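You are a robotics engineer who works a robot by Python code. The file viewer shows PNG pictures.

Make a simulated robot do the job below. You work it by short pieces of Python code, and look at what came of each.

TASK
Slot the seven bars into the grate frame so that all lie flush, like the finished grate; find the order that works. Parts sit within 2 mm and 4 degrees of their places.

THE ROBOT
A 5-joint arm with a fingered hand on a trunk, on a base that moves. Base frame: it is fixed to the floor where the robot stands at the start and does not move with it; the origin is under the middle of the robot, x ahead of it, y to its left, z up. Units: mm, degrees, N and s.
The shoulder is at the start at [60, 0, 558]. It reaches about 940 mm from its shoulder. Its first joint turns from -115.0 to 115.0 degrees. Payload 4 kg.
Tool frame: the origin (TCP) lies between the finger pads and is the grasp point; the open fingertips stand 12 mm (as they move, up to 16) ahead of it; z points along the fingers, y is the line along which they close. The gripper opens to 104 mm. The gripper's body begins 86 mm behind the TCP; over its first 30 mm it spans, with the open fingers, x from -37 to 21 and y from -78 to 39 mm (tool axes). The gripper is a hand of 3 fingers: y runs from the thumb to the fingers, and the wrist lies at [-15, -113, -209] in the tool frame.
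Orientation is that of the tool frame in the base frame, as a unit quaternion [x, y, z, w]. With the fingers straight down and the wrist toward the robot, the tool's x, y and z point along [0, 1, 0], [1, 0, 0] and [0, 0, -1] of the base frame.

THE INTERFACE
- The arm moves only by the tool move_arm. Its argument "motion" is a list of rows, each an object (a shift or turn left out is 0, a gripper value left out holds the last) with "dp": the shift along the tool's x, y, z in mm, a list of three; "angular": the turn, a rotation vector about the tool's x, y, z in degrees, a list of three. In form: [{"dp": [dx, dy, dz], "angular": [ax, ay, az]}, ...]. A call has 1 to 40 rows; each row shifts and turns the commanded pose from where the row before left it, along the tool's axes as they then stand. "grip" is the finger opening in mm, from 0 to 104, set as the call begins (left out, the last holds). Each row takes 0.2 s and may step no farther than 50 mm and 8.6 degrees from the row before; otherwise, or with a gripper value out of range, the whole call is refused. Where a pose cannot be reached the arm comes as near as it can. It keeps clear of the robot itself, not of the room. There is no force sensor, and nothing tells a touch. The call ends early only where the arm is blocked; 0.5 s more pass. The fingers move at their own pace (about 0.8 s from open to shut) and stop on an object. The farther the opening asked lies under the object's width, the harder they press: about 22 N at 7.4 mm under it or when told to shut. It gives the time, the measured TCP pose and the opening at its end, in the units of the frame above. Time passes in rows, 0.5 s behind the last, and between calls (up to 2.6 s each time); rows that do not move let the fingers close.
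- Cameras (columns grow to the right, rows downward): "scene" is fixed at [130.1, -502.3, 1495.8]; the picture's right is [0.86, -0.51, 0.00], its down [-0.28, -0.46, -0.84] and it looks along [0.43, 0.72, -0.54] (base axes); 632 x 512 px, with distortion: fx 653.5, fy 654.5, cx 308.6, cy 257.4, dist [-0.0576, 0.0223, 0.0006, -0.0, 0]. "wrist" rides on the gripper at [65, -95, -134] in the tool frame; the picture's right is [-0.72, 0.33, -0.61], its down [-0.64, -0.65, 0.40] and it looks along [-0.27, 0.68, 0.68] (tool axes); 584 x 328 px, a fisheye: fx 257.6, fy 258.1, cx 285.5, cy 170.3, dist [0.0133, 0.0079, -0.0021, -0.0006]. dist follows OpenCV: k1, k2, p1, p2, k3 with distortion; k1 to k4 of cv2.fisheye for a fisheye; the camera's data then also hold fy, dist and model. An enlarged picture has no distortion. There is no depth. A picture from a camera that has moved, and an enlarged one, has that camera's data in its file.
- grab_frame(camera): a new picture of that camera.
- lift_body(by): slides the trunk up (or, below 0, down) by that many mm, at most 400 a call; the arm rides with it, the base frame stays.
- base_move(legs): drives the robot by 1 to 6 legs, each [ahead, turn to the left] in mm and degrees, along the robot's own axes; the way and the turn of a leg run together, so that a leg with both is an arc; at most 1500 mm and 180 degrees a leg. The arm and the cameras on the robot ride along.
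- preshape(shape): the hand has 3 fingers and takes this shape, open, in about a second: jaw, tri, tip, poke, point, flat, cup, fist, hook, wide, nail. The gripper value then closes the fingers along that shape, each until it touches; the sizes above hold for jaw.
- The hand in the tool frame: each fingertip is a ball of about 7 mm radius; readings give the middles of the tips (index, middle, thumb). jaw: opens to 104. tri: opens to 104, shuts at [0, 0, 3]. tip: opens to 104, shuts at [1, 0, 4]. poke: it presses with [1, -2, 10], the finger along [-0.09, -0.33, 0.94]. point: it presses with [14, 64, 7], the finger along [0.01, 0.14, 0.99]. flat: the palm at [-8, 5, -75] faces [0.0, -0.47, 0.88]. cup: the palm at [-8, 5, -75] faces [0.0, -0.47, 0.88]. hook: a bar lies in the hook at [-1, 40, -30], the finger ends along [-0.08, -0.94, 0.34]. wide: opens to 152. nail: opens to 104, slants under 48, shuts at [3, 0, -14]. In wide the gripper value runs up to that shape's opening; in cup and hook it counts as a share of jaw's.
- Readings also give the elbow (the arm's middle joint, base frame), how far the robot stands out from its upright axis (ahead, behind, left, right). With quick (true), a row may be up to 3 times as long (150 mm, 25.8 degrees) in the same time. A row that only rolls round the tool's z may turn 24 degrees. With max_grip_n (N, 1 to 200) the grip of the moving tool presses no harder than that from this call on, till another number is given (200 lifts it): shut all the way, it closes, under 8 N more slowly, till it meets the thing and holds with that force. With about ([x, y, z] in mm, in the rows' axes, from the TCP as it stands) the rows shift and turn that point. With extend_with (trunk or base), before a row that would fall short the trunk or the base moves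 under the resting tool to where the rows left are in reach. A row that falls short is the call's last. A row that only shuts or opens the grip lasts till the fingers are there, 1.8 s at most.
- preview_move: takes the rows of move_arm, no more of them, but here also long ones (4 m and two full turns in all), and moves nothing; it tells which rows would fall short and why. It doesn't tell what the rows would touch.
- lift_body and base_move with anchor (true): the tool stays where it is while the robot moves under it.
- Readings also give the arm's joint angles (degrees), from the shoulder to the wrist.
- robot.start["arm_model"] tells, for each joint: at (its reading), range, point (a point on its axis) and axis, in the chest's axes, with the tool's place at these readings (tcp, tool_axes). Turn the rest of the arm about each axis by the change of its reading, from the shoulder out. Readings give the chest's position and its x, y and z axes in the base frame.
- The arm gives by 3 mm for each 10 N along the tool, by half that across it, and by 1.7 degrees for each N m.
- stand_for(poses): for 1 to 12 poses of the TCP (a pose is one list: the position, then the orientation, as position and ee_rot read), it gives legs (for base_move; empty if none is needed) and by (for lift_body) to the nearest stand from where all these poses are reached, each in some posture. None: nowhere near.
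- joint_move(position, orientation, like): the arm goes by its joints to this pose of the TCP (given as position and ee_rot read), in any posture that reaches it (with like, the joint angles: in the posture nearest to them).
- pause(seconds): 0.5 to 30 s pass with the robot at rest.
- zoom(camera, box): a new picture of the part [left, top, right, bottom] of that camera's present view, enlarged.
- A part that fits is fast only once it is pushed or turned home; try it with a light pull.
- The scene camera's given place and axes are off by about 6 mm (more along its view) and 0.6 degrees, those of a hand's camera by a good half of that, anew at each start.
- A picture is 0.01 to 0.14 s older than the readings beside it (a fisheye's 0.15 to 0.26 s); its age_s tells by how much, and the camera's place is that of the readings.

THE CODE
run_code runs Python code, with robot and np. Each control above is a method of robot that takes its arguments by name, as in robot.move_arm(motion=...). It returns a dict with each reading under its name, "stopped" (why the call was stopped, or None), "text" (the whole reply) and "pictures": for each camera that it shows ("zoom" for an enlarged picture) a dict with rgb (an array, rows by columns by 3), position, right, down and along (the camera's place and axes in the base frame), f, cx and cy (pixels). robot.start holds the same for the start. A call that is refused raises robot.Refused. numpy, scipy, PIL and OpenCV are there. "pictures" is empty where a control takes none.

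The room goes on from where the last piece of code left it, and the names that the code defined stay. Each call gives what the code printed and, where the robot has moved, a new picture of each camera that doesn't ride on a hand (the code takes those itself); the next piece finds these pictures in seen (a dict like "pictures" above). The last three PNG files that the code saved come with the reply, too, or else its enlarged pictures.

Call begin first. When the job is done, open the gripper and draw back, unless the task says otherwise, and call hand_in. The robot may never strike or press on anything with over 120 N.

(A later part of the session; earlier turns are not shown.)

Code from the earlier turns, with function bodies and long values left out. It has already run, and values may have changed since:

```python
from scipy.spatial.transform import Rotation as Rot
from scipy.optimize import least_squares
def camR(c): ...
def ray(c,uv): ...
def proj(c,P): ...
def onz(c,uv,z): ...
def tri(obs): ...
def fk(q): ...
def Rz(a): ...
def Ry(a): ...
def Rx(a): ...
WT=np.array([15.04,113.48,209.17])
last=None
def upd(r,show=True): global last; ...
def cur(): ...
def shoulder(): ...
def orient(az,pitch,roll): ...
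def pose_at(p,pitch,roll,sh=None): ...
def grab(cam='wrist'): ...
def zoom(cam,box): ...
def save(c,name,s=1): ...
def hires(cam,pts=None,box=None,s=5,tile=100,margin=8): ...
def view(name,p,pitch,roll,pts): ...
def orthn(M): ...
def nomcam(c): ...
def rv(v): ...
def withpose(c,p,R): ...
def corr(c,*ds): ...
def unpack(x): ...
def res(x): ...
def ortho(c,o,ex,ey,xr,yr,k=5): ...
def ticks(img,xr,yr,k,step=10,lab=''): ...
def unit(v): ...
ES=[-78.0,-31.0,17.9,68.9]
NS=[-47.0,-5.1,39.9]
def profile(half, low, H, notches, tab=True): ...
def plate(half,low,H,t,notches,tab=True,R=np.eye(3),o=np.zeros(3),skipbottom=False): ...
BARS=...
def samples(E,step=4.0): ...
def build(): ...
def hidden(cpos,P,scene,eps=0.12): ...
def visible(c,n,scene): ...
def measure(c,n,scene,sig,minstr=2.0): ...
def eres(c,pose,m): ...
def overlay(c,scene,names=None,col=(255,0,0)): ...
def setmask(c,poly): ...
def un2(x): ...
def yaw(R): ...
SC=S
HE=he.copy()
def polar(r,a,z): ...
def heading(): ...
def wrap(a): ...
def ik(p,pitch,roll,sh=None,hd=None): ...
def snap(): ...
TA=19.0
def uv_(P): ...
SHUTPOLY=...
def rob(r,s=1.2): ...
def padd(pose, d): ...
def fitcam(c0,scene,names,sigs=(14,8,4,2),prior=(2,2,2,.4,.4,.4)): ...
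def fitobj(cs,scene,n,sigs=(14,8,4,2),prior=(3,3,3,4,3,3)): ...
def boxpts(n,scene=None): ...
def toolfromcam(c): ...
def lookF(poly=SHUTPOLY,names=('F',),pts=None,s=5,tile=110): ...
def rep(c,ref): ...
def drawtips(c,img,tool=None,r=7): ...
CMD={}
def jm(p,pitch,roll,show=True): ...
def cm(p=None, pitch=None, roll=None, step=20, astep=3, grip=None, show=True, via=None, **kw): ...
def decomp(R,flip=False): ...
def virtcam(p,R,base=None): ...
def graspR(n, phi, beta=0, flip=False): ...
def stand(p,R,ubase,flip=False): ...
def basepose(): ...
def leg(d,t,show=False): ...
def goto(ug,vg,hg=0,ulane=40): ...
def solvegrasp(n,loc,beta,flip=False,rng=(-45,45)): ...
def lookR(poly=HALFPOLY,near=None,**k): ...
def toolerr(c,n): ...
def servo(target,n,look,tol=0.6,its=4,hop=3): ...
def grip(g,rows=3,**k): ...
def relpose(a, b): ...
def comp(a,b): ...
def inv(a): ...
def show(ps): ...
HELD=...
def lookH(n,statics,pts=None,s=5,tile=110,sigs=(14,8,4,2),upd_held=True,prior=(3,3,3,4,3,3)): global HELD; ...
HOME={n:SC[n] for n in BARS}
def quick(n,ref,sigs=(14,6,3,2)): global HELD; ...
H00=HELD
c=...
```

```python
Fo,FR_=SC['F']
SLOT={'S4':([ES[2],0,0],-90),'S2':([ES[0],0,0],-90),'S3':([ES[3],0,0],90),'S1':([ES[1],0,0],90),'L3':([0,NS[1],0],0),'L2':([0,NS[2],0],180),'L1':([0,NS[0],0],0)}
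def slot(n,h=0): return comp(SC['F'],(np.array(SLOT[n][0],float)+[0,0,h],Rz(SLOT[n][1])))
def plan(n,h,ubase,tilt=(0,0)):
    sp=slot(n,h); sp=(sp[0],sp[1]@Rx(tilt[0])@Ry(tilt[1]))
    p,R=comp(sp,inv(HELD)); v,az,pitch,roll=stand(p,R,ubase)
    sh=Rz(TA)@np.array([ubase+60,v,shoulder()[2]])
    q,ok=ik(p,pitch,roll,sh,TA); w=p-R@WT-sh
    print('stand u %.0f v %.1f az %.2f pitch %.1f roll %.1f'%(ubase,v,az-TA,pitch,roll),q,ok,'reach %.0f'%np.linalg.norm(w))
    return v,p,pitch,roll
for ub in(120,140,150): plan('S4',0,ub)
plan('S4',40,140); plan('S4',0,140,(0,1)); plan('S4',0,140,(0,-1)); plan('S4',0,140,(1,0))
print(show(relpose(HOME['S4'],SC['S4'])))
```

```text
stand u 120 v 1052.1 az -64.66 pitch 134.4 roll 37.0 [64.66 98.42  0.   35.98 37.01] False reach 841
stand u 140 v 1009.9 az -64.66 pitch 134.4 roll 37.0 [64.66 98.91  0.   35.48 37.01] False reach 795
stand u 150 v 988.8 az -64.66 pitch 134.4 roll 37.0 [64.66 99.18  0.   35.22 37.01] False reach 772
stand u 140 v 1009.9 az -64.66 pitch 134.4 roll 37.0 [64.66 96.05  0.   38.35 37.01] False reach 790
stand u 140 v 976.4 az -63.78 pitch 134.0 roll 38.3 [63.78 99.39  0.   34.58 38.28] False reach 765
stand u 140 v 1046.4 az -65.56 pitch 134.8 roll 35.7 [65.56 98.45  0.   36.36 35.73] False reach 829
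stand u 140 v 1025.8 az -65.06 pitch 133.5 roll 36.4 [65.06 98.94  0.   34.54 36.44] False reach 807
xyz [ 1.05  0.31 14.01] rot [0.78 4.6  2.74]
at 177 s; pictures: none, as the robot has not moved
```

```python
REFP=np.array([0,0,-15.])
def bestpose(tp,W=(0.25,0.5,3.0)):
    # tool (p,pitch,roll) that brings the held bar nearest to pose tp with the base where it is
    pt=tp[0]+tp[1]@REFP; rt=HELD[0]+HELD[1]@REFP
    p0,R0=comp(tp,inv(HELD)); flip=CMD['pitch']>180; az,pi0,ro0=decomp(R0,flip)
    def f(x):
        R=pose_at(x[:3],x[3],x[4])[0]
        return np.r_[(x[:3]+R@rt-pt)*10,Rot.from_matrix(tp[1].T@R@HELD[1]).as_rotvec(degrees=True)*W]
    s=least_squares(f,np.r_[p0,pi0,ro0]); x=s.x
    return x[:3],x[3],x[4],s.fun[3:]/W
def basefix(tp):
    p,R=comp(tp,inv(HELD)); az,pitch,roll=decomp(R,CMD['pitch']>180); w=p-R@WT
    nrm=np.array([-np.sin(np.radians(az)),np.cos(np.radians(az)),0]); off=(w-shoulder())@nrm
    hd=np.array(last['chest axes'][0]); return off,off/(hd@nrm)
def lifted(ps,h): return (ps[0]+[0,0,h],ps[1])
print(bestpose(lifted(HOME['S4'],14)),basefix(HOME['S4']))
cm(CMD['p']+[0,0,50],step=10)
```

```text
(array([640.17,  70.29, 866.75]), np.float64(139.2584833114207), np.float64(45.064522519921084), array([-6.85,  2.63,  0.08])) (np.float64(66.68881783490689), np.float64(-149.8206844565021))
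t 178.2 pos [639.1, 70.4, 917.0] grip 2.1 q [-32.6, 41.8, 111.7, -22.0, 42.0] base [213.6, -435.2, 17.5] chest [213.6, -437.1, 1158.2] stop None
at 178 s; pictures: scene
```

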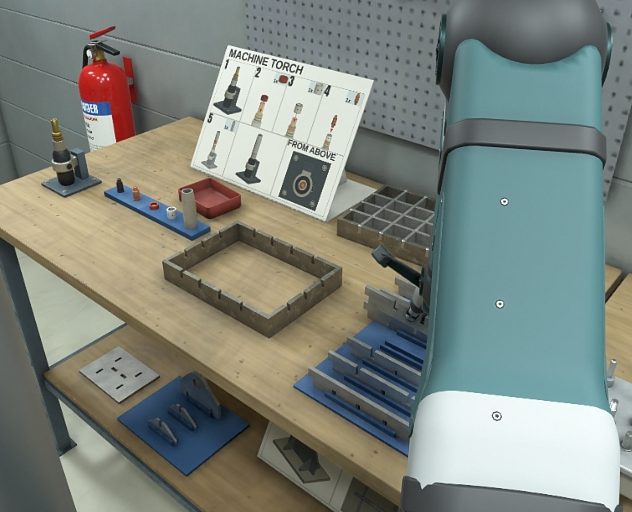

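```python
leg(-150,0,True)
print('basefix',basefix(HOME['S4']))
p,pi_,ro,er=bestpose(lifted(HOME['S4'],64)); print(p,pi_,ro,er)
jm(p,pi_,ro); upd(robot.pause(seconds=0.5),False)
INRACK=['L3','L2','S3','S2','S1']
rackpts=np.vstack([boxpts(n) for n in('L1','S3','S2')])
c=lookH('S4',INRACK+['F'],pts=rackpts,s=4,tile=130)
print(show(relpose(HOME['S4'],SC['S4'])),'basefix',basefix(HOME['S4']))
save(overlay(c,SC,list(BARS)+['F']),'a.png',0.8)
```

```text
t 179.8 pos [497.3, 26.2, 916.7] grip 2.1 q [-32.6, 41.8, 111.7, -22.0, 42.0] base [74.7, -485.5, 17.4] chest [72.5, -480.2, 1158.0] stop None
basefix (np.float64(0.4712130527402857), np.float64(-1.0587821994313091))
[638.79  70.34 916.41] 134.42425592240096 37.061354882088146 [-0.04  0.02  0.  ]
t 181.9 pos [639.0, 68.8, 917.2] grip 2.1 q [-26.5, 55.9, 78.6, -0.1, 36.9] base [74.9, -485.5, 17.4] chest [73.4, -480.5, 1157.3] stop None
  in-hand change xyz [ 0.1   0.08 -0.3 ] rot [-0.09  0.99  0.11] (104, 107, 0.25, 0.97, [0.27, 0.31, 0.44, 0.4, 0.35, 0.23]) (188, 191, 0.39, 0.85)
xyz [ 0.71  0.28 64.96] rot [-0.23  0.94  0.24] basefix (np.float64(15.124113334622729), np.float64(-35.28707616143725))
at 182 s; pictures: scene, a.png
```

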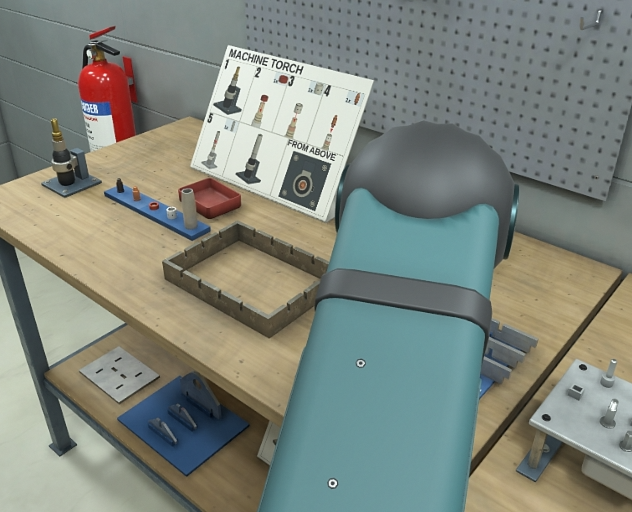

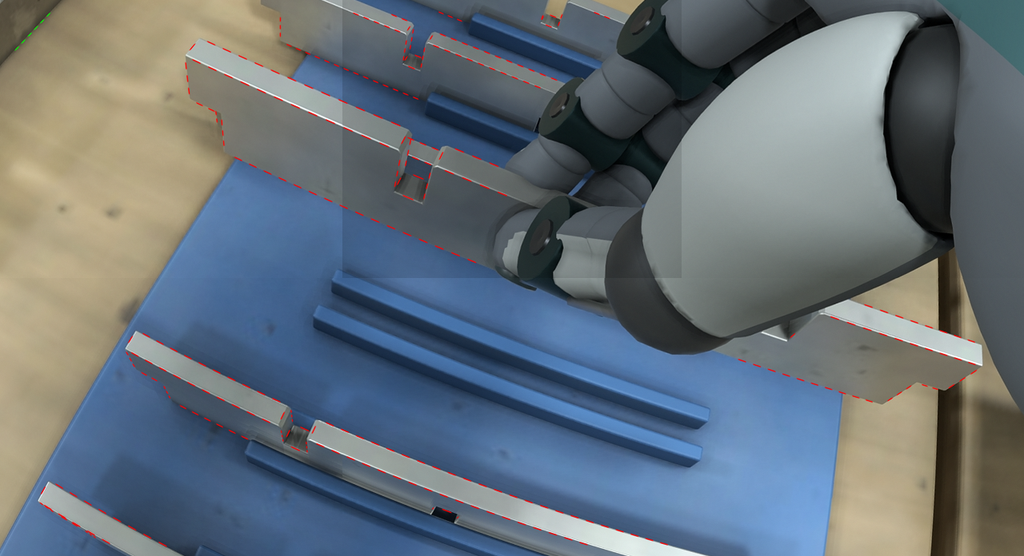

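```python
def barerr(n,tp):
    e=relpose(tp,SC[n]); hl=130 if n[0]=='L' else 95
    pts=np.array([[-hl,0,-15],[0,0,-15],[hl,0,-15.]]); d=pts@e[1].T+e[0]-pts
    return d,Rot.from_matrix(e[1]).as_rotvec(degrees=True)
def correct(n,tp,c,W=(0.25,0.5,3.0),hop=0,step=6,show=False):
    # move so that the measured bar goes to tp (errors between command and vision are carried over)
    tl=toolfromcam(c); dR=tl[1]@CMD['R'].T; off=tl[0]-CMD['p']
    tp2=(tp[0]+tp[1]@REFP-off-dR.T@tp[1]@REFP, dR.T@tp[1])
    rt=HELD[0]+HELD[1]@REFP
    tp2=(tp2[0]-(tl[1]-CMD['R'])@rt,tp2[1])
    p,pi_,ro,er=bestpose(tp2,W)
    cm(p,pi_,ro,via=[p+[0,0,hop]] if hop else None,step=step,show=show); return er
def report(n,tp):
    d,r=barerr(n,tp); print('  t %.1f  along %.2f | across L %.2f R %.2f | height L %.1f R %.1f | rot %s'%(last['clock'],d[1,0],d[0,1],d[2,1],d[0,2],d[2,2],r)); return d,r
tp=lifted(HOME['S4'],13)
print(correct('S4',tp,c))
c=lookH('S4',INRACK+['F'],pts=rackpts,s=4,tile=130); d,r=report('S4',HOME['S4'])
if np.abs(d[:,1]).max()>0.5:
    print(correct('S4',tp,c,hop=3)); c=lookH('S4',INRACK+['F'],pts=rackpts,s=4,tile=130); d,r=report('S4',HOME['S4'])
save(overlay(c,SC,list(BARS)+['F']),'a.png',0.8)
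```

```text
[-1.39  0.73  0.02]
  in-hand change xyz [ 0.05 -0.03 -0.05] rot [-0.02  0.31  0.04] (108, 108, 0.26, 0.99, [0.24, 0.29, 0.41, 0.38, 0.33, 0.22]) (288, 288, 0.48, 0.92)
  t 184.5  along -0.58 | across L -0.02 R 0.04 | height L 18.1 R 14.3 | rot [-1.08  1.14  0.03]
at 185 s; pictures: scene, a.png
```

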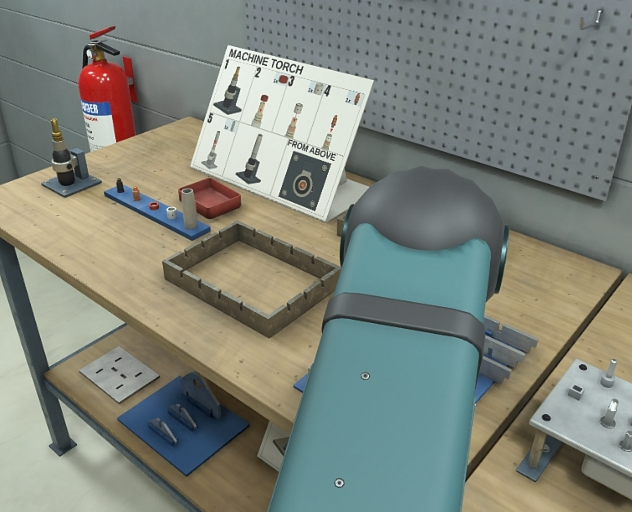

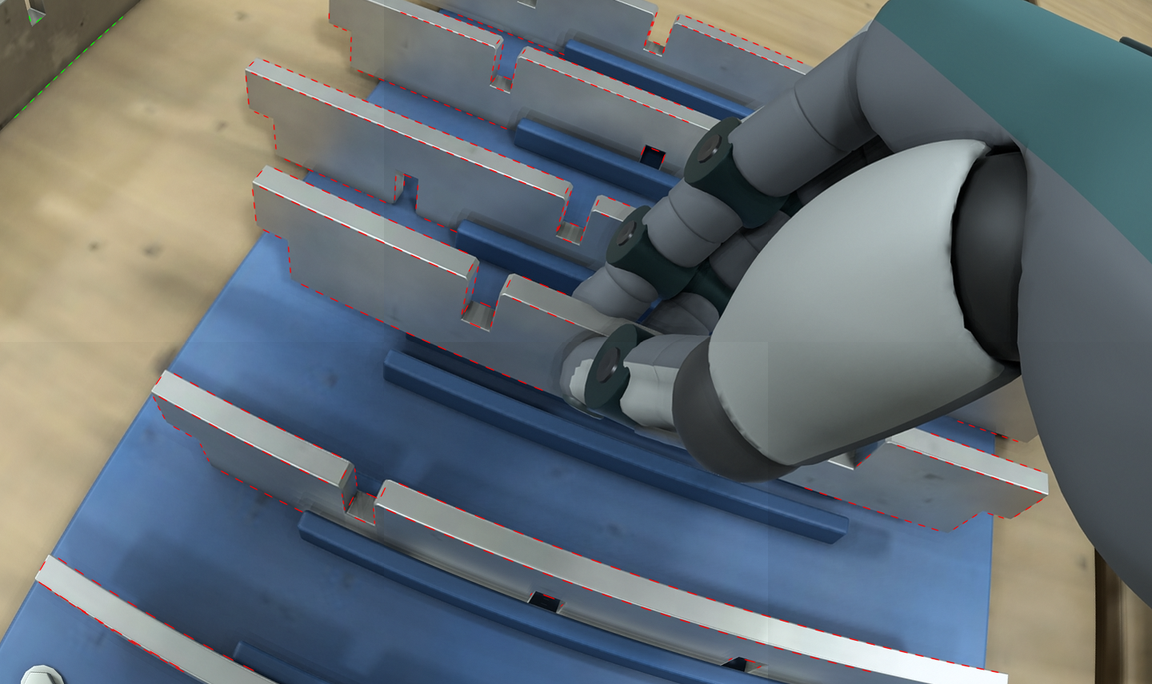

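```python
print('cmd',CMD['p'],'vision',toolfromcam(c)[0],'reading',cur()[0])
for dz in (6,5):
    cm(CMD['p']-[0,0,dz],step=3,show=False); c=lookH('S4',INRACK+['F'],pts=rackpts,s=4,tile=130); d,r=report('S4',HOME['S4'])
    print('cmd',CMD['p'],'vision',toolfromcam(c)[0],'reading',cur()[0])
save(overlay(c,SC,list(BARS)+['F']),'a.png',0.8)
```

```text
cmd [638.67  70.84 864.41] vision [638.84  70.81 868.92] reading [639.4  69.4 865.8]
  in-hand change xyz [-0.07  0.03  0.02] rot [ 0.   -0.1  -0.03] (100, 100, 0.2, 1.0, [0.24, 0.3, 0.43, 0.42, 0.35, 0.23]) (280, 281, 0.52, 0.91)
  t 185.2  along -0.89 | across L -0.35 R -0.18 | height L 11.2 R 8.5 | rot [-1.43  0.8   0.06]
cmd [638.67  70.84 858.41] vision [638.49  71.03 862.49] reading [638.9  71.  858.4]
  in-hand change xyz [ 0.08  0.02 -0.08] rot [0.06 0.05 0.04] (93, 93, 0.25, 0.99, [0.24, 0.31, 0.45, 0.47, 0.36, 0.24]) (298, 299, 0.48, 0.93)
  t 185.9  along -0.52 | across L -0.12 R 0.18 | height L 5.9 R 2.9 | rot [-1.3   0.89  0.1 ]
cmd [638.67  70.84 853.41] vision [638.84  70.81 857.14] reading [638.5  71.1 853.7]
at 186 s; pictures: scene, a.png
```

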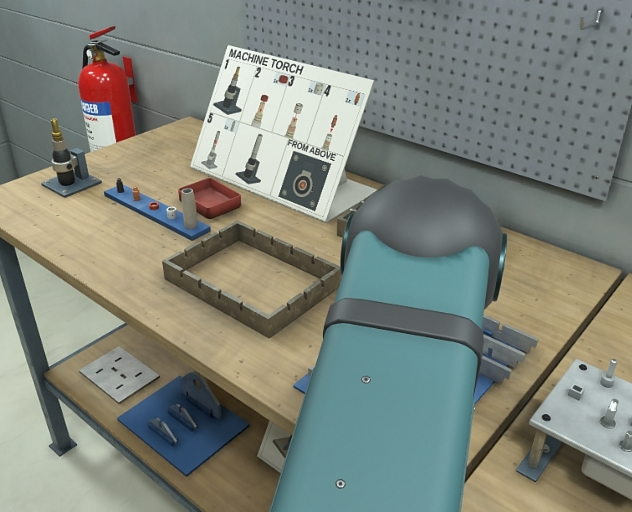

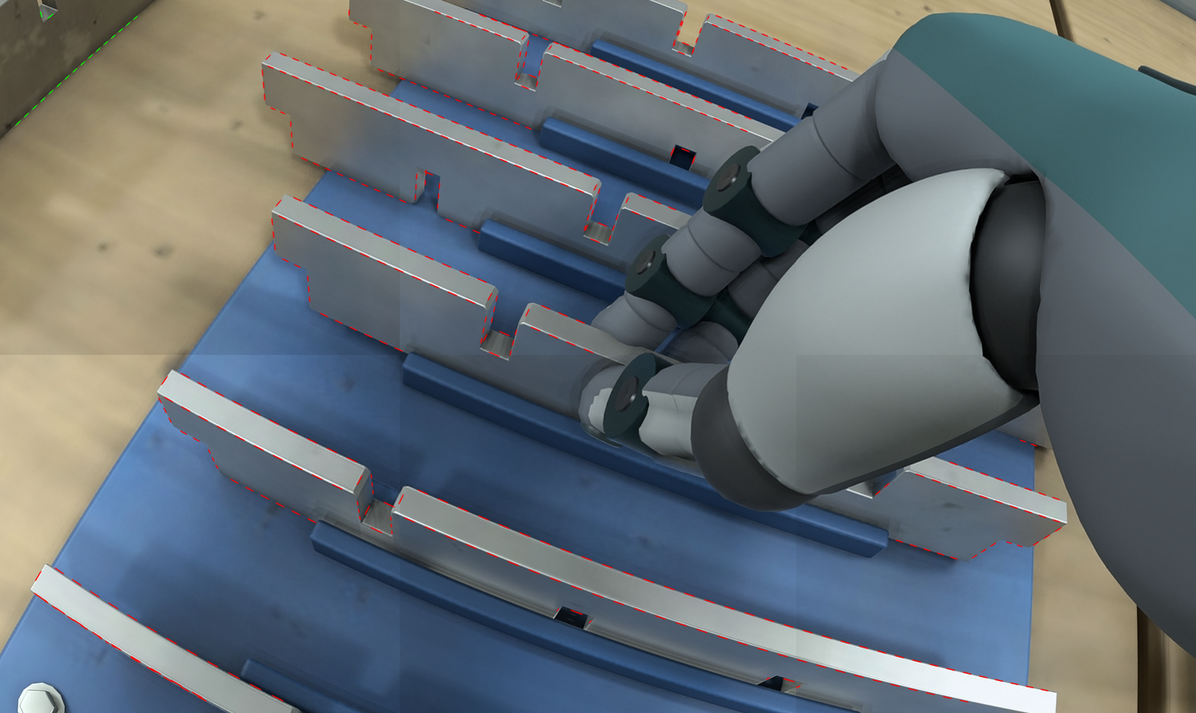

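```python
_lookH=lookH
def lookH(n,statics,**k):
    upd(robot.pause(seconds=0.5),False); return _lookH(n,statics,**k)
c=lookH('S4',INRACK+['F'],pts=rackpts,s=4,tile=130); d,r=report('S4',HOME['S4'])
print('cmd',CMD['p'],'vision',toolfromcam(c)[0],'reading',cur()[0])
save(overlay(c,SC,list(BARS)+['F']),'a.png',0.6)
```

```text
in-hand change xyz [ 0.03 -0.05 -0.06] rot [ 0.45  0.24 -0.12] (93, 93, 0.29, 0.99, [0.24, 0.32, 0.45, 0.51, 0.36, 0.24]) (282, 283, 0.52, 0.89)
  t 186.4  along -0.60 | across L -0.45 R -0.54 | height L 4.1 R 0.3 | rot [-0.89  1.14 -0.02]
cmd [638.67  70.84 853.41] vision [638.27  70.66 855.02] reading [638.4  71.  853.7]
at 186 s; pictures: scene, a.png
```

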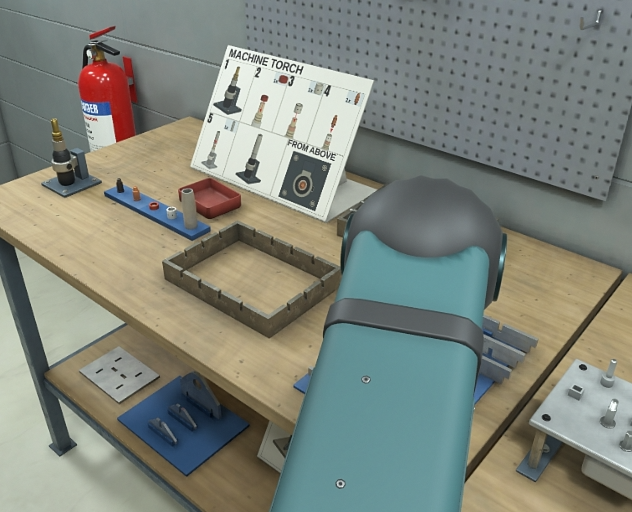

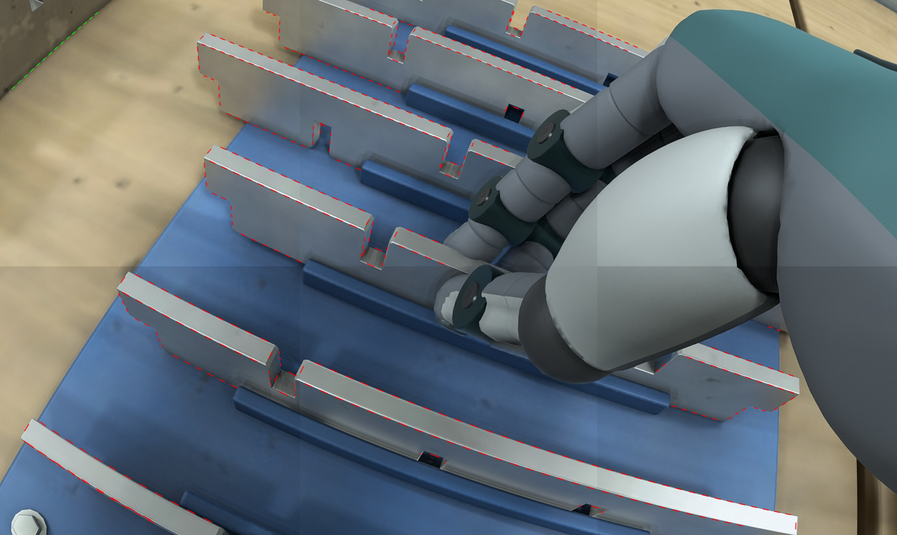

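```python
cm(CMD['p']-[0,0,2],step=2,show=False)
grip(14,4)
cm(CMD['p']+[0,0,40],step=8); upd(robot.pause(seconds=0.5),False)
INRACK=['L3','L2','S3','S2','S1']
SC['S4']=HOME['S4']; c=lookR(near=list(BARS))
for n in('S4','L1'):
    ps,info=fitobj([c],SC,n,prior=(3,2,.1,.3,.05,2)); print(n,show(relpose(HOME[n],ps)),info); SC[n]=ps
INRACK=list(BARS)
save(overlay(c,SC,list(BARS)+['F']),'a.png',0.6)
R=graspR('S4',35,-2); p=SC['S4'][0]+SC['S4'][1]@[-8.3,0,-3.9]; print(stand(p,R,60))
```

```text
t 188.5 pos [638.3, 71.0, 853.6] grip 14.7 q [-26.6, 63.8, 74.4, -2.5, 37.3] base [74.9, -485.5, 17.4] chest [73.3, -480.6, 1157.3] stop None
  tips [[6.0, 14.0, 3.9], [-10.7, 14.7, 4.1], [0.6, -13.7, 2.9]]
t 190.0 pos [639.6, 70.9, 889.6] grip 14.7 q [-26.5, 59.2, 76.4, 0.1, 37.3] base [74.9, -485.5, 17.4] chest [73.3, -480.5, 1157.3] stop None
S4 xyz [-0.64 -0.93  0.01] rot [ 0.03 -0.    0.05] (96, 97, 0.42, 0.89, [0.2, 0.11, 0.1, 0.28, 0.05, 0.08])
L1 xyz [0.   0.13 0.01] rot [ 0.02 -0.    0.07] (102, 103, 0.21, 0.95, [0.21, 0.16, 0.1, 0.28, 0.05, 0.1])
(np.float64(-604.9082724250222), np.float64(58.374461664579115), np.float64(132.1244675249538), np.float64(50.6513836320929))
at 190 s; pictures: scene, a.png
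```

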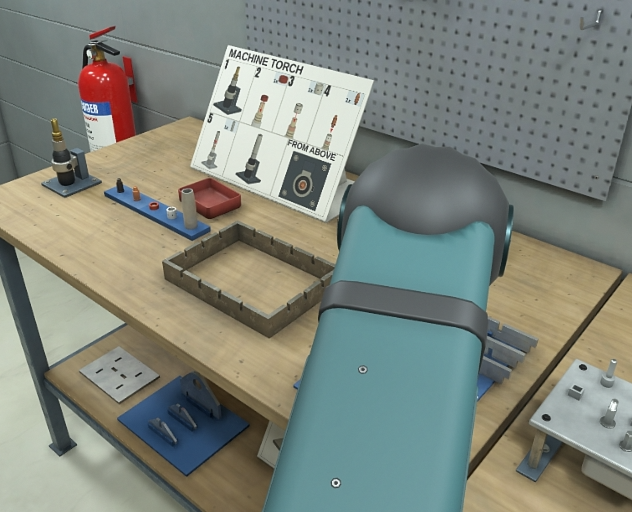

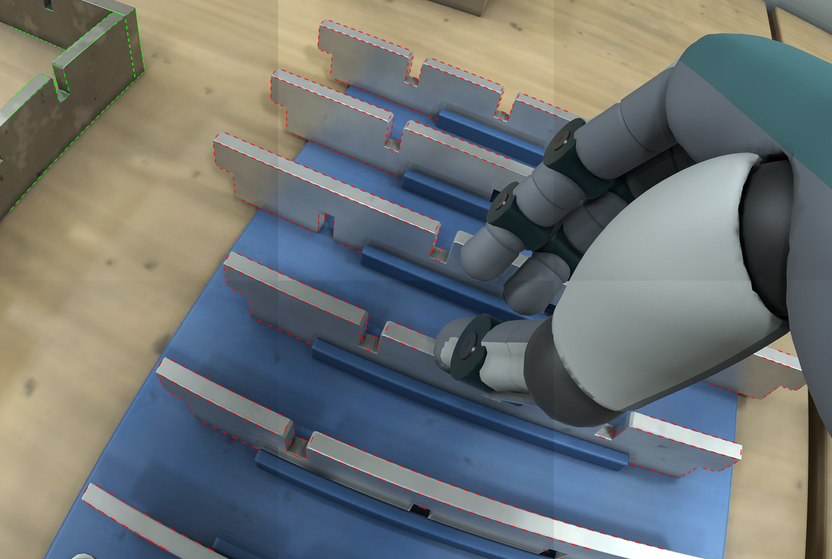

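```python
def stow(z=1110,r=500):
    if CMD['p'][2]<990: cm([CMD['p'][0],CMD['p'][1],1000],step=15,show=False)
    cm(polar(r,heading(),z),step=20,astep=2.5,show=False)
stow()
goto(60,-603,0,ulane=0)
gp,gpi,gro=solvegrasp('S4',[-8.3,0.3,-4.0],-2)
```

```text
lane [   0.1 -603.9  -55.1]
base at [  59.6 -604.4   -0.4]
phi 34.9 az 39.3 pitch 132.2 roll 50.6 (array([-39.74,  64.13,  79.65, -11.61,  50.59]), np.True_) [array([-15.9,   9.7,  -4. ]), array([ -2. ,  10.1, -14.5]), array([-10.2, -11.4,  -5.6])]
at 206 s; pictures: scene
```

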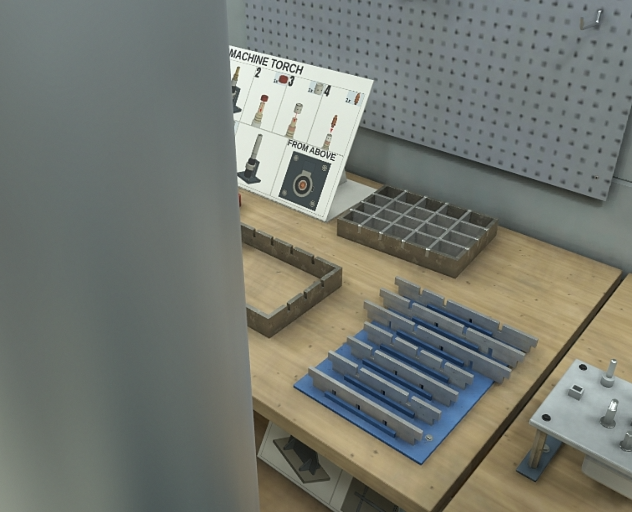

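```python
def approach(n,gp,gpi,gro,g=15):
    jm(gp+[0,0,170],gpi,gro,False)
    cm(gp+[0,0,30],grip=g,show=False); upd(robot.pause(seconds=0.5),False)
    c=lookR(); e=toolfromcam(c)[0]-CMD['p']; print('  hover err',toolerr(c,n),c['fit'])
    cm(gp-e+[0,0,18],step=6,show=False); upd(robot.pause(seconds=0.5),False)
    c=lookR(); e=toolfromcam(c)[0]-CMD['p']; print('  hover2 err',SC[n][1].T@(toolfromcam(c)[0]-gp),c['fit'])
    cm(gp-e,via=[gp-e+[0,0,14]],step=5,show=False)
    return servo(gp,n,lookR,tol=0.7,its=4)
def tipsinbar(): print('  tips in bar',[(inv(HELD)[0]+inv(HELD)[1]@np.array(t)).round(1).tolist() for t in last['fingertips']],'open',last['grip_width'])
def close_lift(n):
    global HELD,INRACK
    HOME[n]=SC[n]; INRACK=[k for k in INRACK if k!=n]
    HELD=relpose(toolfromcam(c),SC[n])
    grip(0,5)
    pts=np.vstack([boxpts(k) for k in INRACK]) if INRACK else None
    cc=lookH(n,None); tipsinbar()
    cm(CMD['p']+[0,0,14],step=3,show=False); upd(robot.pause(seconds=1),False)
    cc=lookH(n,None,sigs=(30,20,12,6,3,2)); tipsinbar(); print('  vs rack',show(relpose(HOME[n],SC[n])))
    return cc
gp,gpi,gro=solvegrasp('S4',[-8.3,0.3,-3.7],-2)
c=approach('S4',gp,gpi,gro)
save(drawtips(c,overlay(c,SC,INRACK+['F'])),'a.png',0.7)
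```

```text
phi 34.9 az 39.3 pitch 132.2 roll 50.6 (array([-39.74,  64.08,  79.67, -11.59,  50.59]), np.True_) [array([-15.9,   9.7,  -3.7]), array([ -2. ,  10.1, -14.2]), array([-10.2, -11.4,  -5.3])]
  hover err (array([0.13, 0.92, 1.13]), array([-0.08, -0.06,  0.08])) (708, 712, 0.35, 0.93)
  hover2 err [ 1.08 -0.89 17.36] (722, 734, 0.39, 0.93)
  err in bar axes [-0.05 -0.47  0.25] (755, 779, 0.46, 0.87)
at 214 s; pictures: scene, a.png
```

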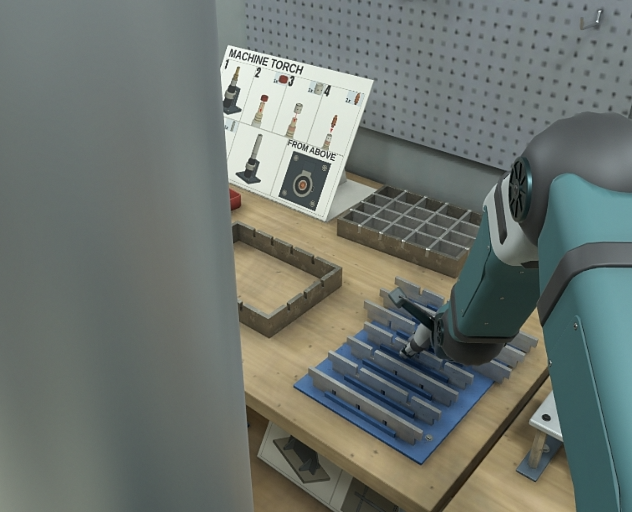

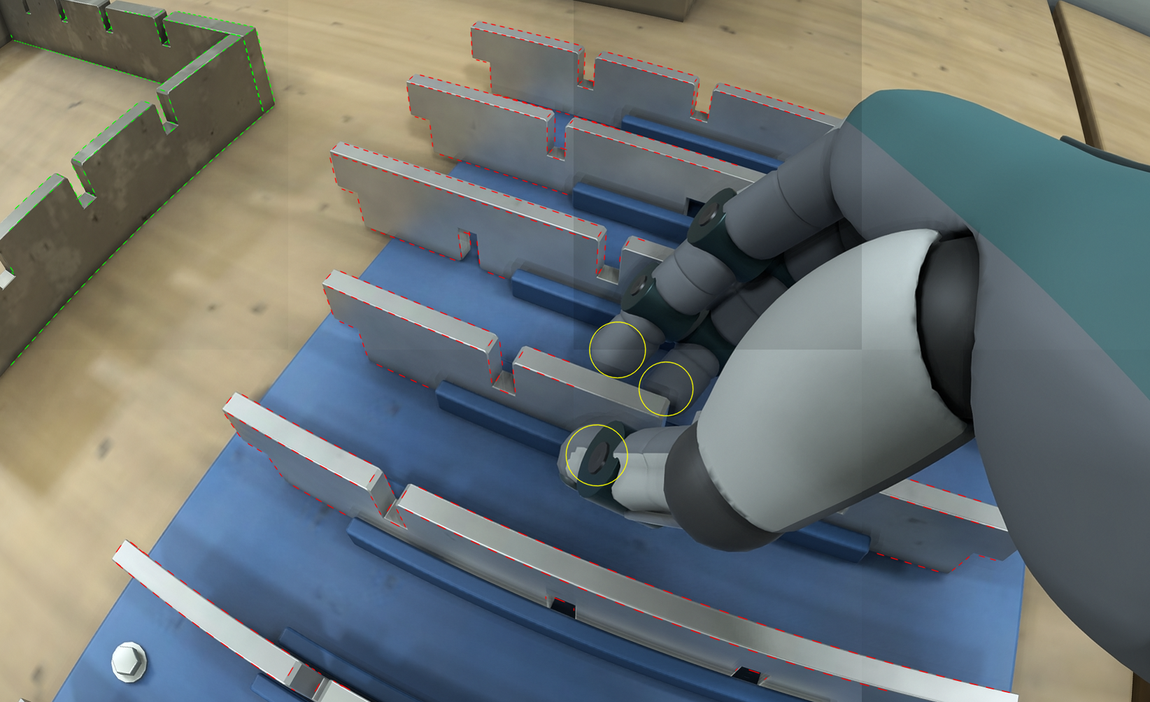

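```python
c=close_lift('S4')
H00=HELD
for i in range(4):
    upd(robot.pause(seconds=6),False); c=quick('S4',H00,sigs=(20,10,5,2))
tipsinbar(); plan('S4',0,140)
save(drawtips(c,overlay(c,SC,['S4'])),'a.png')
```

```text
t 215.5 pos [641.3, 68.3, 853.3] grip 2.9 q [-39.5, 58.1, 91.7, -17.7, 50.6] base [251.9, -556.1, 18.9] chest [251.5, -550.8, 1157.9] stop None
  tips [[5.4, 7.8, 5.0], [-11.4, 11.3, 3.6], [0.3, -7.5, 2.4]]
  in-hand change xyz [0.13 0.29 0.35] rot [-2.77 -0.34  0.29] (86, 86, 0.41, 0.94, [0.27, 0.29, 0.48, 0.45, 0.38, 0.23]) None
  tips in bar [[-15.9, 7.5, -4.6], [-1.4, 11.3, -13.1], [-10.0, -7.7, -5.7]] open 2.9
  in-hand change xyz [ 0.7   0.63 -0.98] rot [-0.79  1.58  4.81] (95, 95, 0.26, 0.96, [0.31, 0.29, 0.44, 0.32, 0.32, 0.21]) None
  tips in bar [[-15.2, 7.4, -3.4], [-1.1, 7.6, -11.7], [-9.8, -7.8, -5.5]] open 2.3
  vs rack xyz [ 0.86  1.64 12.13] rot [-3.64  1.37  4.97]
224.8 xyz [-0.16  0.72 -0.33] rot [1.75 1.06 5.24] (0.15, 0.97) [[5.3, 5.6, 4.7], [-10.7, 9.7, 2.4], [-1.1, -7.9, 1.9]] 2.8
230.8 xyz [-0.37  0.33 -0.19] rot [0.64 1.2  2.42] (0.11, 0.96) [[5.3, 5.6, 4.7], [-11.5, 9.0, 3.1], [-0.6, -8.1, 2.6]] 2.4
236.8 xyz [-0.15  0.51 -0.06] rot [0.06 1.2  3.24] (0.09, 0.97) [[5.3, 5.6, 4.7], [-11.5, 9.0, 3.1], [-0.6, -8.1, 2.6]] 3.4
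242.8 xyz [-1.04 -0.15 -0.5 ] rot [-3.42  2.68 -0.53] (0.11, 0.98) [[5.8, 7.2, 3.5], [-11.1, 8.4, 2.8], [0.8, -8.3, 2.7]] 2.5
  tips in bar [[-14.3, 7.7, -2.2], [0.6, 8.8, -10.2], [-10.5, -7.8, -5.6]] open 2.5
stand u 140 v 871.3 az -60.70 pitch 128.5 roll 41.2 [60.7  82.92 37.89  7.66 41.19] True reach 660
at 243 s; pictures: scene, a.png
```

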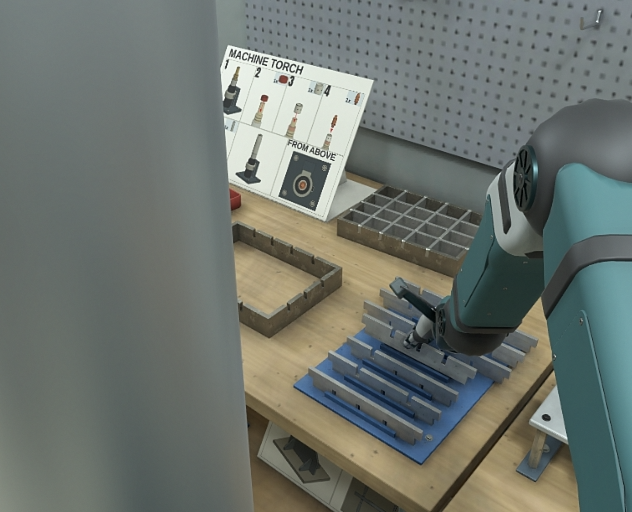

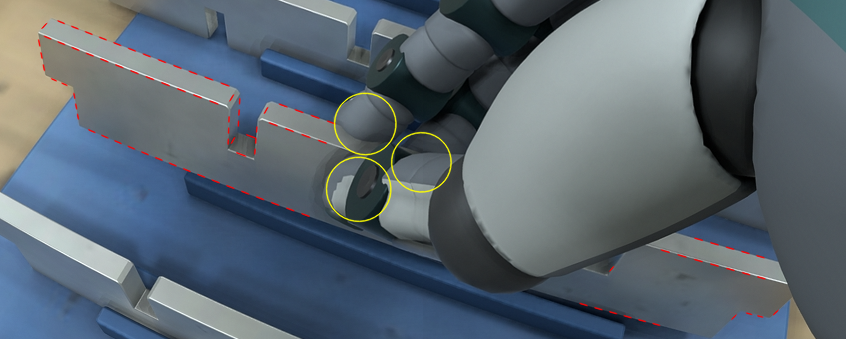

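```python
print(show(relpose(HOME['S4'],SC['S4'])),basefix(HOME['S4']))
cm(CMD['p']+[0,0,40],step=10,show=False)
c=lookH('S4',None,sigs=(25,14,6,3,2)); tipsinbar()
off,dist=basefix(HOME['S4']); print(off,dist)
dist=max(dist,-185)
leg(dist,0,True)
p,pi_,ro,er=bestpose(lifted(HOME['S4'],50)); print(p,pi_,ro,er,ik(p,pi_,ro),ik(p-[0,0,50],pi_,ro))
jm(p,pi_,ro)
c=lookH('S4',INRACK+['F'],pts=rackpts,s=4,tile=130,sigs=(25,14,6,3,2)); report('S4',HOME['S4']); tipsinbar()
print(basefix(HOME['S4']),bestpose(lifted(HOME['S4'],20)))
save(overlay(c,SC,list(BARS)+['F']),'a.png',0.7)
```

```text
xyz [ 0.21  1.52 11.73] rot [-7.17  3.91  4.31] (np.float64(125.79757053821086), np.float64(-258.8132346520685))
  in-hand change xyz [-0.44  0.4  -0.33] rot [ 2.5  -3.13  3.82] (70, 93, 0.85, 0.73, [0.63, 1.47, 1.86, 0.79, 1.46, 1.14]) None
  tips in bar [[-13.8, 6.8, -2.6], [1.0, 8.8, -9.4], [-8.4, -7.8, -4.7]] open 2.7
131.807818280857 -276.8791266277105
t 246.5 pos [465.2, 9.4, 906.3] grip 2.8 q [-39.6, 50.8, 94.7, -13.4, 50.6] base [78.8, -609.6, 18.5] chest [76.3, -610.5, 1157.1] stop None
[639.43  68.82 904.66] 131.9470595338934 50.6977163270609 [-4.09  1.59  0.06] (array([-31.6 ,  80.56,  33.12,  18.27,  50.7 ]), np.True_) (array([-31.6 ,  87.41,  27.92,  16.61,  50.7 ]), np.True_)
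t 248.3 pos [638.9, 68.3, 904.4] grip 2.8 q [-31.6, 74.5, 44.8, 13.0, 50.8] base [78.9, -609.5, 18.5] chest [76.0, -610.6, 1157.1] stop None
  in-hand change xyz [ 0.91  0.51 -0.62] rot [1.84 5.26 3.67] (91, 91, 0.23, 0.93, [0.33, 0.4, 0.54, 0.43, 0.38, 0.24]) (211, 215, 0.32, 0.94)
  t 248.8  along -0.57 | across L -4.37 R 6.47 | height L 62.4 R 39.2 | rot [-2.45  6.94  3.43]
  tips in bar [[-14.0, 7.2, -3.6], [1.4, 8.0, -9.0], [-9.5, -7.8, -4.7]] open 2.8
(np.float64(149.69721978388054), np.float64(-409.47058005364283)) (array([641.02,  69.51, 874.62]), np.float64(141.95470341306867), np.float64(54.28129839202947), array([-11.95,   4.28,   0.13]))
at 249 s; pictures: scene, a.png
```

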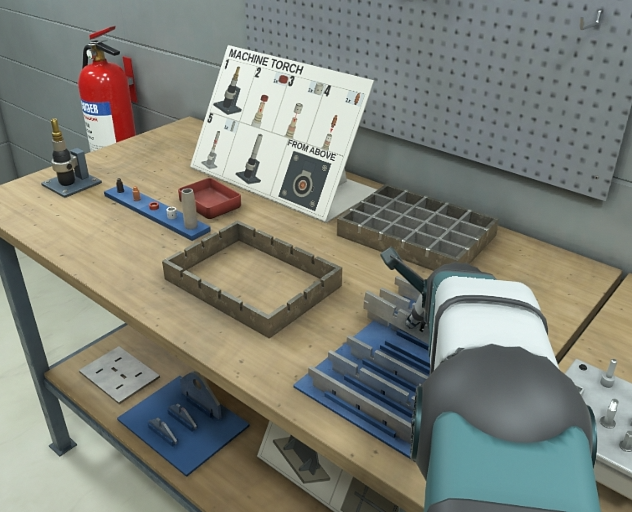

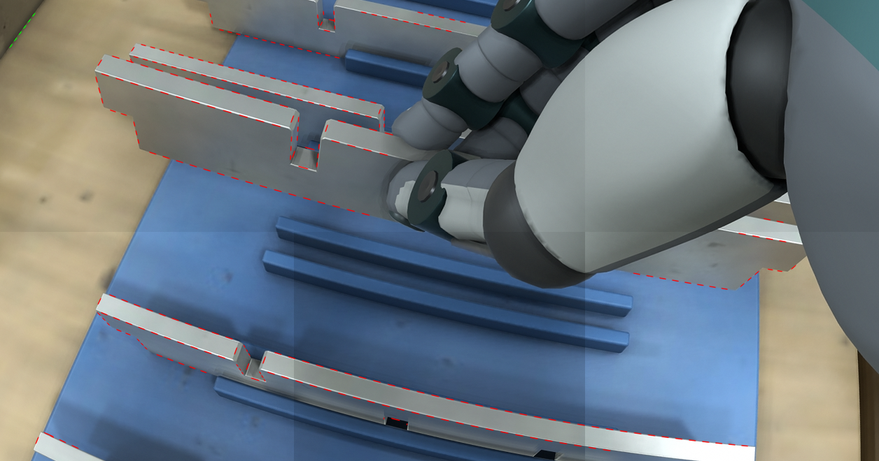

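```python
REFP=np.array([60,0,-30.]); WG=(0.8,0.2,3.0)
print(bestpose(lifted(HOME['S4'],30),WG))
def guill(h,hop=0):
    global c
    er=correct('S4',lifted(HOME['S4'],h),c,W=WG,step=8,hop=hop)
    c=lookH('S4',INRACK+['F'],pts=rackpts,s=3,tile=170,sigs=(20,12,6,3,2)); tipsinbar()
    e=relpose(HOME['S4'],SC['S4']); pts=np.array([[-60,0,-30],[60,0,-30],[86,0,-30.]])
    print('  bottom edge',(pts@e[1].T+e[0]+[0,0,30]).round(1).tolist(),show(e))
guill(30); guill(12)
save(overlay(c,SC,list(BARS)+['F']),'a.png')
```

```text
(array([640.84,  62.64, 898.15]), np.float64(128.19858604942306), np.float64(55.68159392566392), array([-0.55, 12.19,  0.07]))
  in-hand change xyz [-0.12 -0.09  0.02] rot [-0.36 -0.07 -0.77] (91, 92, 0.09, 0.96, [0.37, 0.5, 0.74, 0.59, 0.5, 0.32]) (192, 199, 0.39, 0.93)
  tips in bar [[-14.0, 7.1, -3.5], [1.9, 8.1, -9.9], [-10.6, -7.3, -5.0]] open 2.7
  bottom edge [[-57.8, 0.2, 54.8], [59.5, -1.3, 29.5], [84.9, -1.6, 24.1]] xyz [ 7.14  0.   41.48] rot [-1.1  12.16 -0.61]
  in-hand change xyz [ 0.01  0.04 -0.05] rot [0.01 0.1  0.02] (92, 93, 0.07, 0.98, [0.36, 0.54, 0.77, 0.56, 0.5, 0.32]) (239, 242, 0.36, 0.96)
  tips in bar [[-14.0, 7.1, -3.5], [1.9, 8.0, -9.9], [-10.6, -7.3, -4.9]] open 2.7
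  bottom edge [[-56.9, 0.3, 36.6], [60.5, 0.3, 11.9], [86.0, 0.3, 6.5]] xyz [ 8.    0.44 23.59] rot [-0.23 11.9  -0.  ]
at 252 s; pictures: scene, a.png
```

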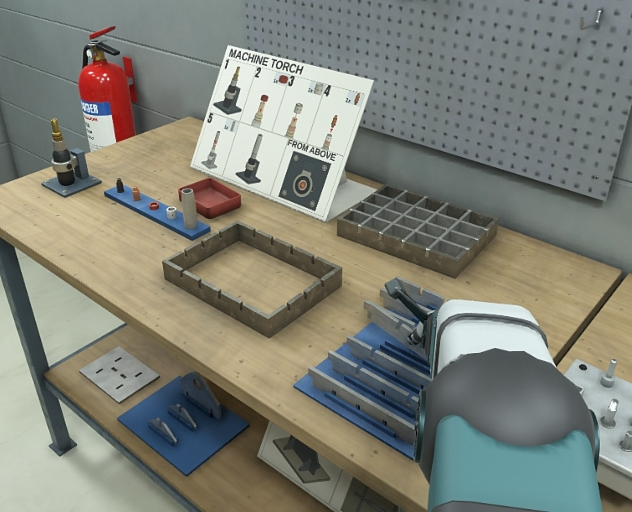

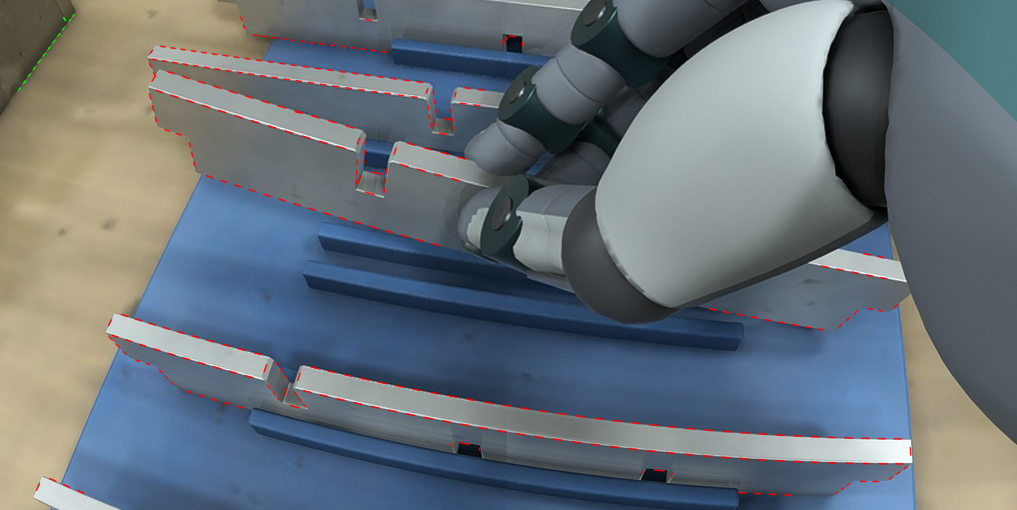

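```python
eS=HOME['S4'][1][:,0]
def botrep(n):
    e=relpose(HOME[n],SC[n]); pts=np.array([[-60,0,-30],[60,0,-30],[86,0,-30.]])
    print('  bottom edge',(pts@e[1].T+e[0]+[0,0,30]).round(1).tolist(),show(e)); return e
def pivot_guess(n,ang):
    global HELD
    tp=inv(HELD)[0]+inv(HELD)[1]@np.array(last['fingertips'][2]); Rr=Ry(-ang)
    HELD=comp(HELD,(tp-Rr@tp,Rr))
for dz,ds,ang in((8,-0.5,0.9),(7,-2,4.1)):
    cm(CMD['p']-[0,0,dz]+eS*ds,step=2.5,show=False); pivot_guess('S4',ang)
    c=lookH('S4',INRACK+['F'],pts=rackpts,s=3,tile=170,sigs=(20,12,6,3,2)); tipsinbar(); e=botrep('S4')
    if abs(e[0][1])>1.5: break
save(overlay(c,SC,list(BARS)+['F']),'a.png')
```

```text
in-hand change xyz [ 0.03 -0.06  0.11] rot [ 0.08 -0.37  0.06] (88, 89, 0.06, 0.97, [0.39, 0.52, 0.75, 0.56, 0.51, 0.32]) (260, 260, 0.34, 0.92)
  tips in bar [[-14.0, 7.1, -3.5], [1.7, 8.1, -10.2], [-10.6, -7.3, -5.0]] open 2.8
  bottom edge [[-57.1, -0.0, 27.5], [60.8, 0.2, 5.3], [86.4, 0.2, 0.5]] xyz [ 7.39  0.11 15.85] rot [-0.1  10.64  0.11]
  in-hand change xyz [ 0.03 -0.28  0.25] rot [-0.28 -0.21 -0.78] (84, 84, 0.15, 0.96, [0.46, 0.63, 0.92, 0.58, 0.58, 0.36]) (279, 279, 0.4, 0.92)
  tips in bar [[-14.0, 7.2, -3.4], [1.1, 8.4, -11.3], [-10.6, -7.1, -5.2]] open 2.9
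  bottom edge [[-58.0, 1.2, 16.3], [61.2, 0.1, 3.4], [87.1, -0.1, 0.6]] xyz [4.84 0.9  9.68] rot [-0.45  6.19 -0.5 ]
at 255 s; pictures: scene, a.png
```

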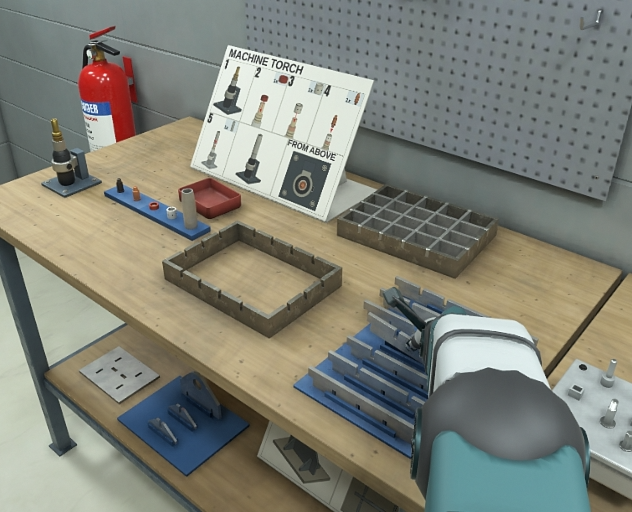

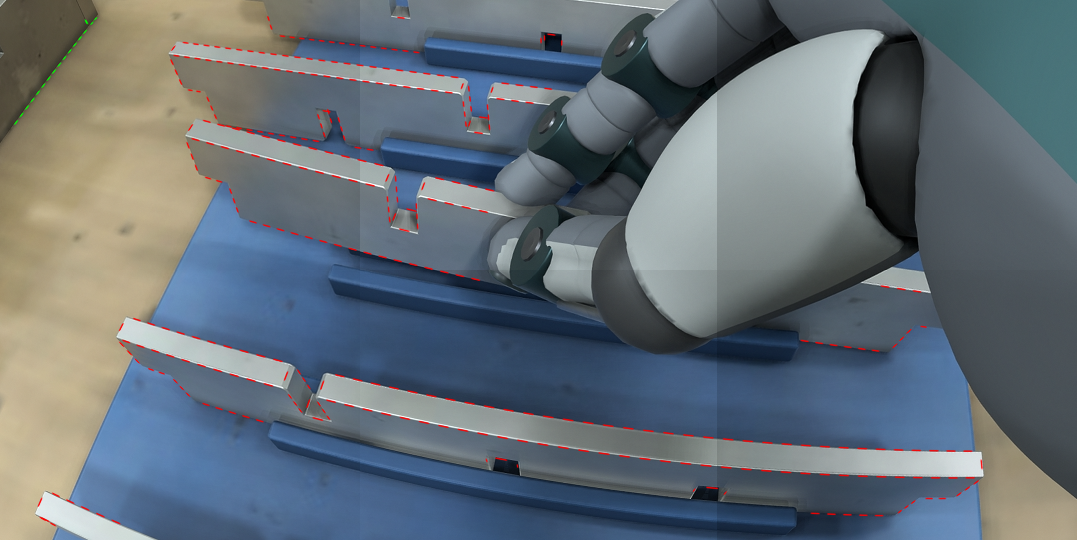

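```python
nS=HOME['S4'][1][:,1]
cm(CMD['p']-[0,0,7]-eS*2-nS*0.6,step=2.5,show=False); pivot_guess('S4',4.1)
c=lookH('S4',INRACK+['F'],pts=rackpts,s=3,tile=170,sigs=(20,12,6,3,2)); tipsinbar(); e=botrep('S4')
if e[0][2]<4.5:
    cm(CMD['p']-[0,0,1.5],step=2.5,show=False)
    grip(13,4); cm(CMD['p']+[0,0,40],step=8); upd(robot.pause(seconds=0.5),False)
    SC['S4']=(HOME['S4'][0]+eS*1.5,HOME['S4'][1]); c=lookR(near=list(BARS))
    for n in('S4','L1'):
        ps,info=fitobj([c],SC,n,prior=(3,2,.1,.3,.05,2)); print(n,show(relpose(HOME[n],ps)),info); SC[n]=ps
    INRACK=list(BARS)
REFP=np.array([0,0,-15.])
save(overlay(c,SC,list(BARS)+['F']),'a.png',0.8)
```

```text
in-hand change xyz [ 0.1  -0.01  0.18] rot [ 0.52 -0.1   0.17] (69, 69, 0.19, 0.99, [0.5, 0.61, 0.88, 0.82, 0.63, 0.36]) (289, 289, 0.36, 0.9)
  tips in bar [[-14.0, 7.3, -3.4], [0.6, 8.3, -12.4], [-10.7, -7.1, -5.3]] open 2.9
  bottom edge [[-58.6, 0.3, 5.9], [61.3, -0.0, 1.7], [87.3, -0.1, 0.8]] xyz [2.42 0.16 3.8 ] rot [ 0.    2.03 -0.18]
t 259.5 pos [639.3, 67.8, 855.4] grip 13.0 q [-31.6, 79.2, 46.9, 1.6, 54.8] base [78.9, -609.5, 18.5] chest [76.0, -610.8, 1157.1] stop None
  tips [[5.1, 13.7, 3.3], [-10.6, 13.2, 3.5], [-0.6, -14.0, 3.3]]
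t 260.9 pos [637.0, 66.1, 894.5] grip 13.0 q [-31.6, 73.5, 51.6, 2.7, 54.8] base [78.9, -609.5, 18.5] chest [75.9, -610.9, 1157.1] stop None
S4 xyz [1.26 0.21 0.  ] rot [ 0.03 -0.   -0.08] (89, 90, 0.34, 0.91, [0.21, 0.11, 0.1, 0.28, 0.05, 0.09])
L1 xyz [-0.05  0.07  0.  ] rot [ 0.05 -0.    0.04] (80, 80, 0.24, 0.94, [0.28, 0.41, 0.1, 0.29, 0.05, 0.26])
at 261 s; pictures: scene, a.png
```

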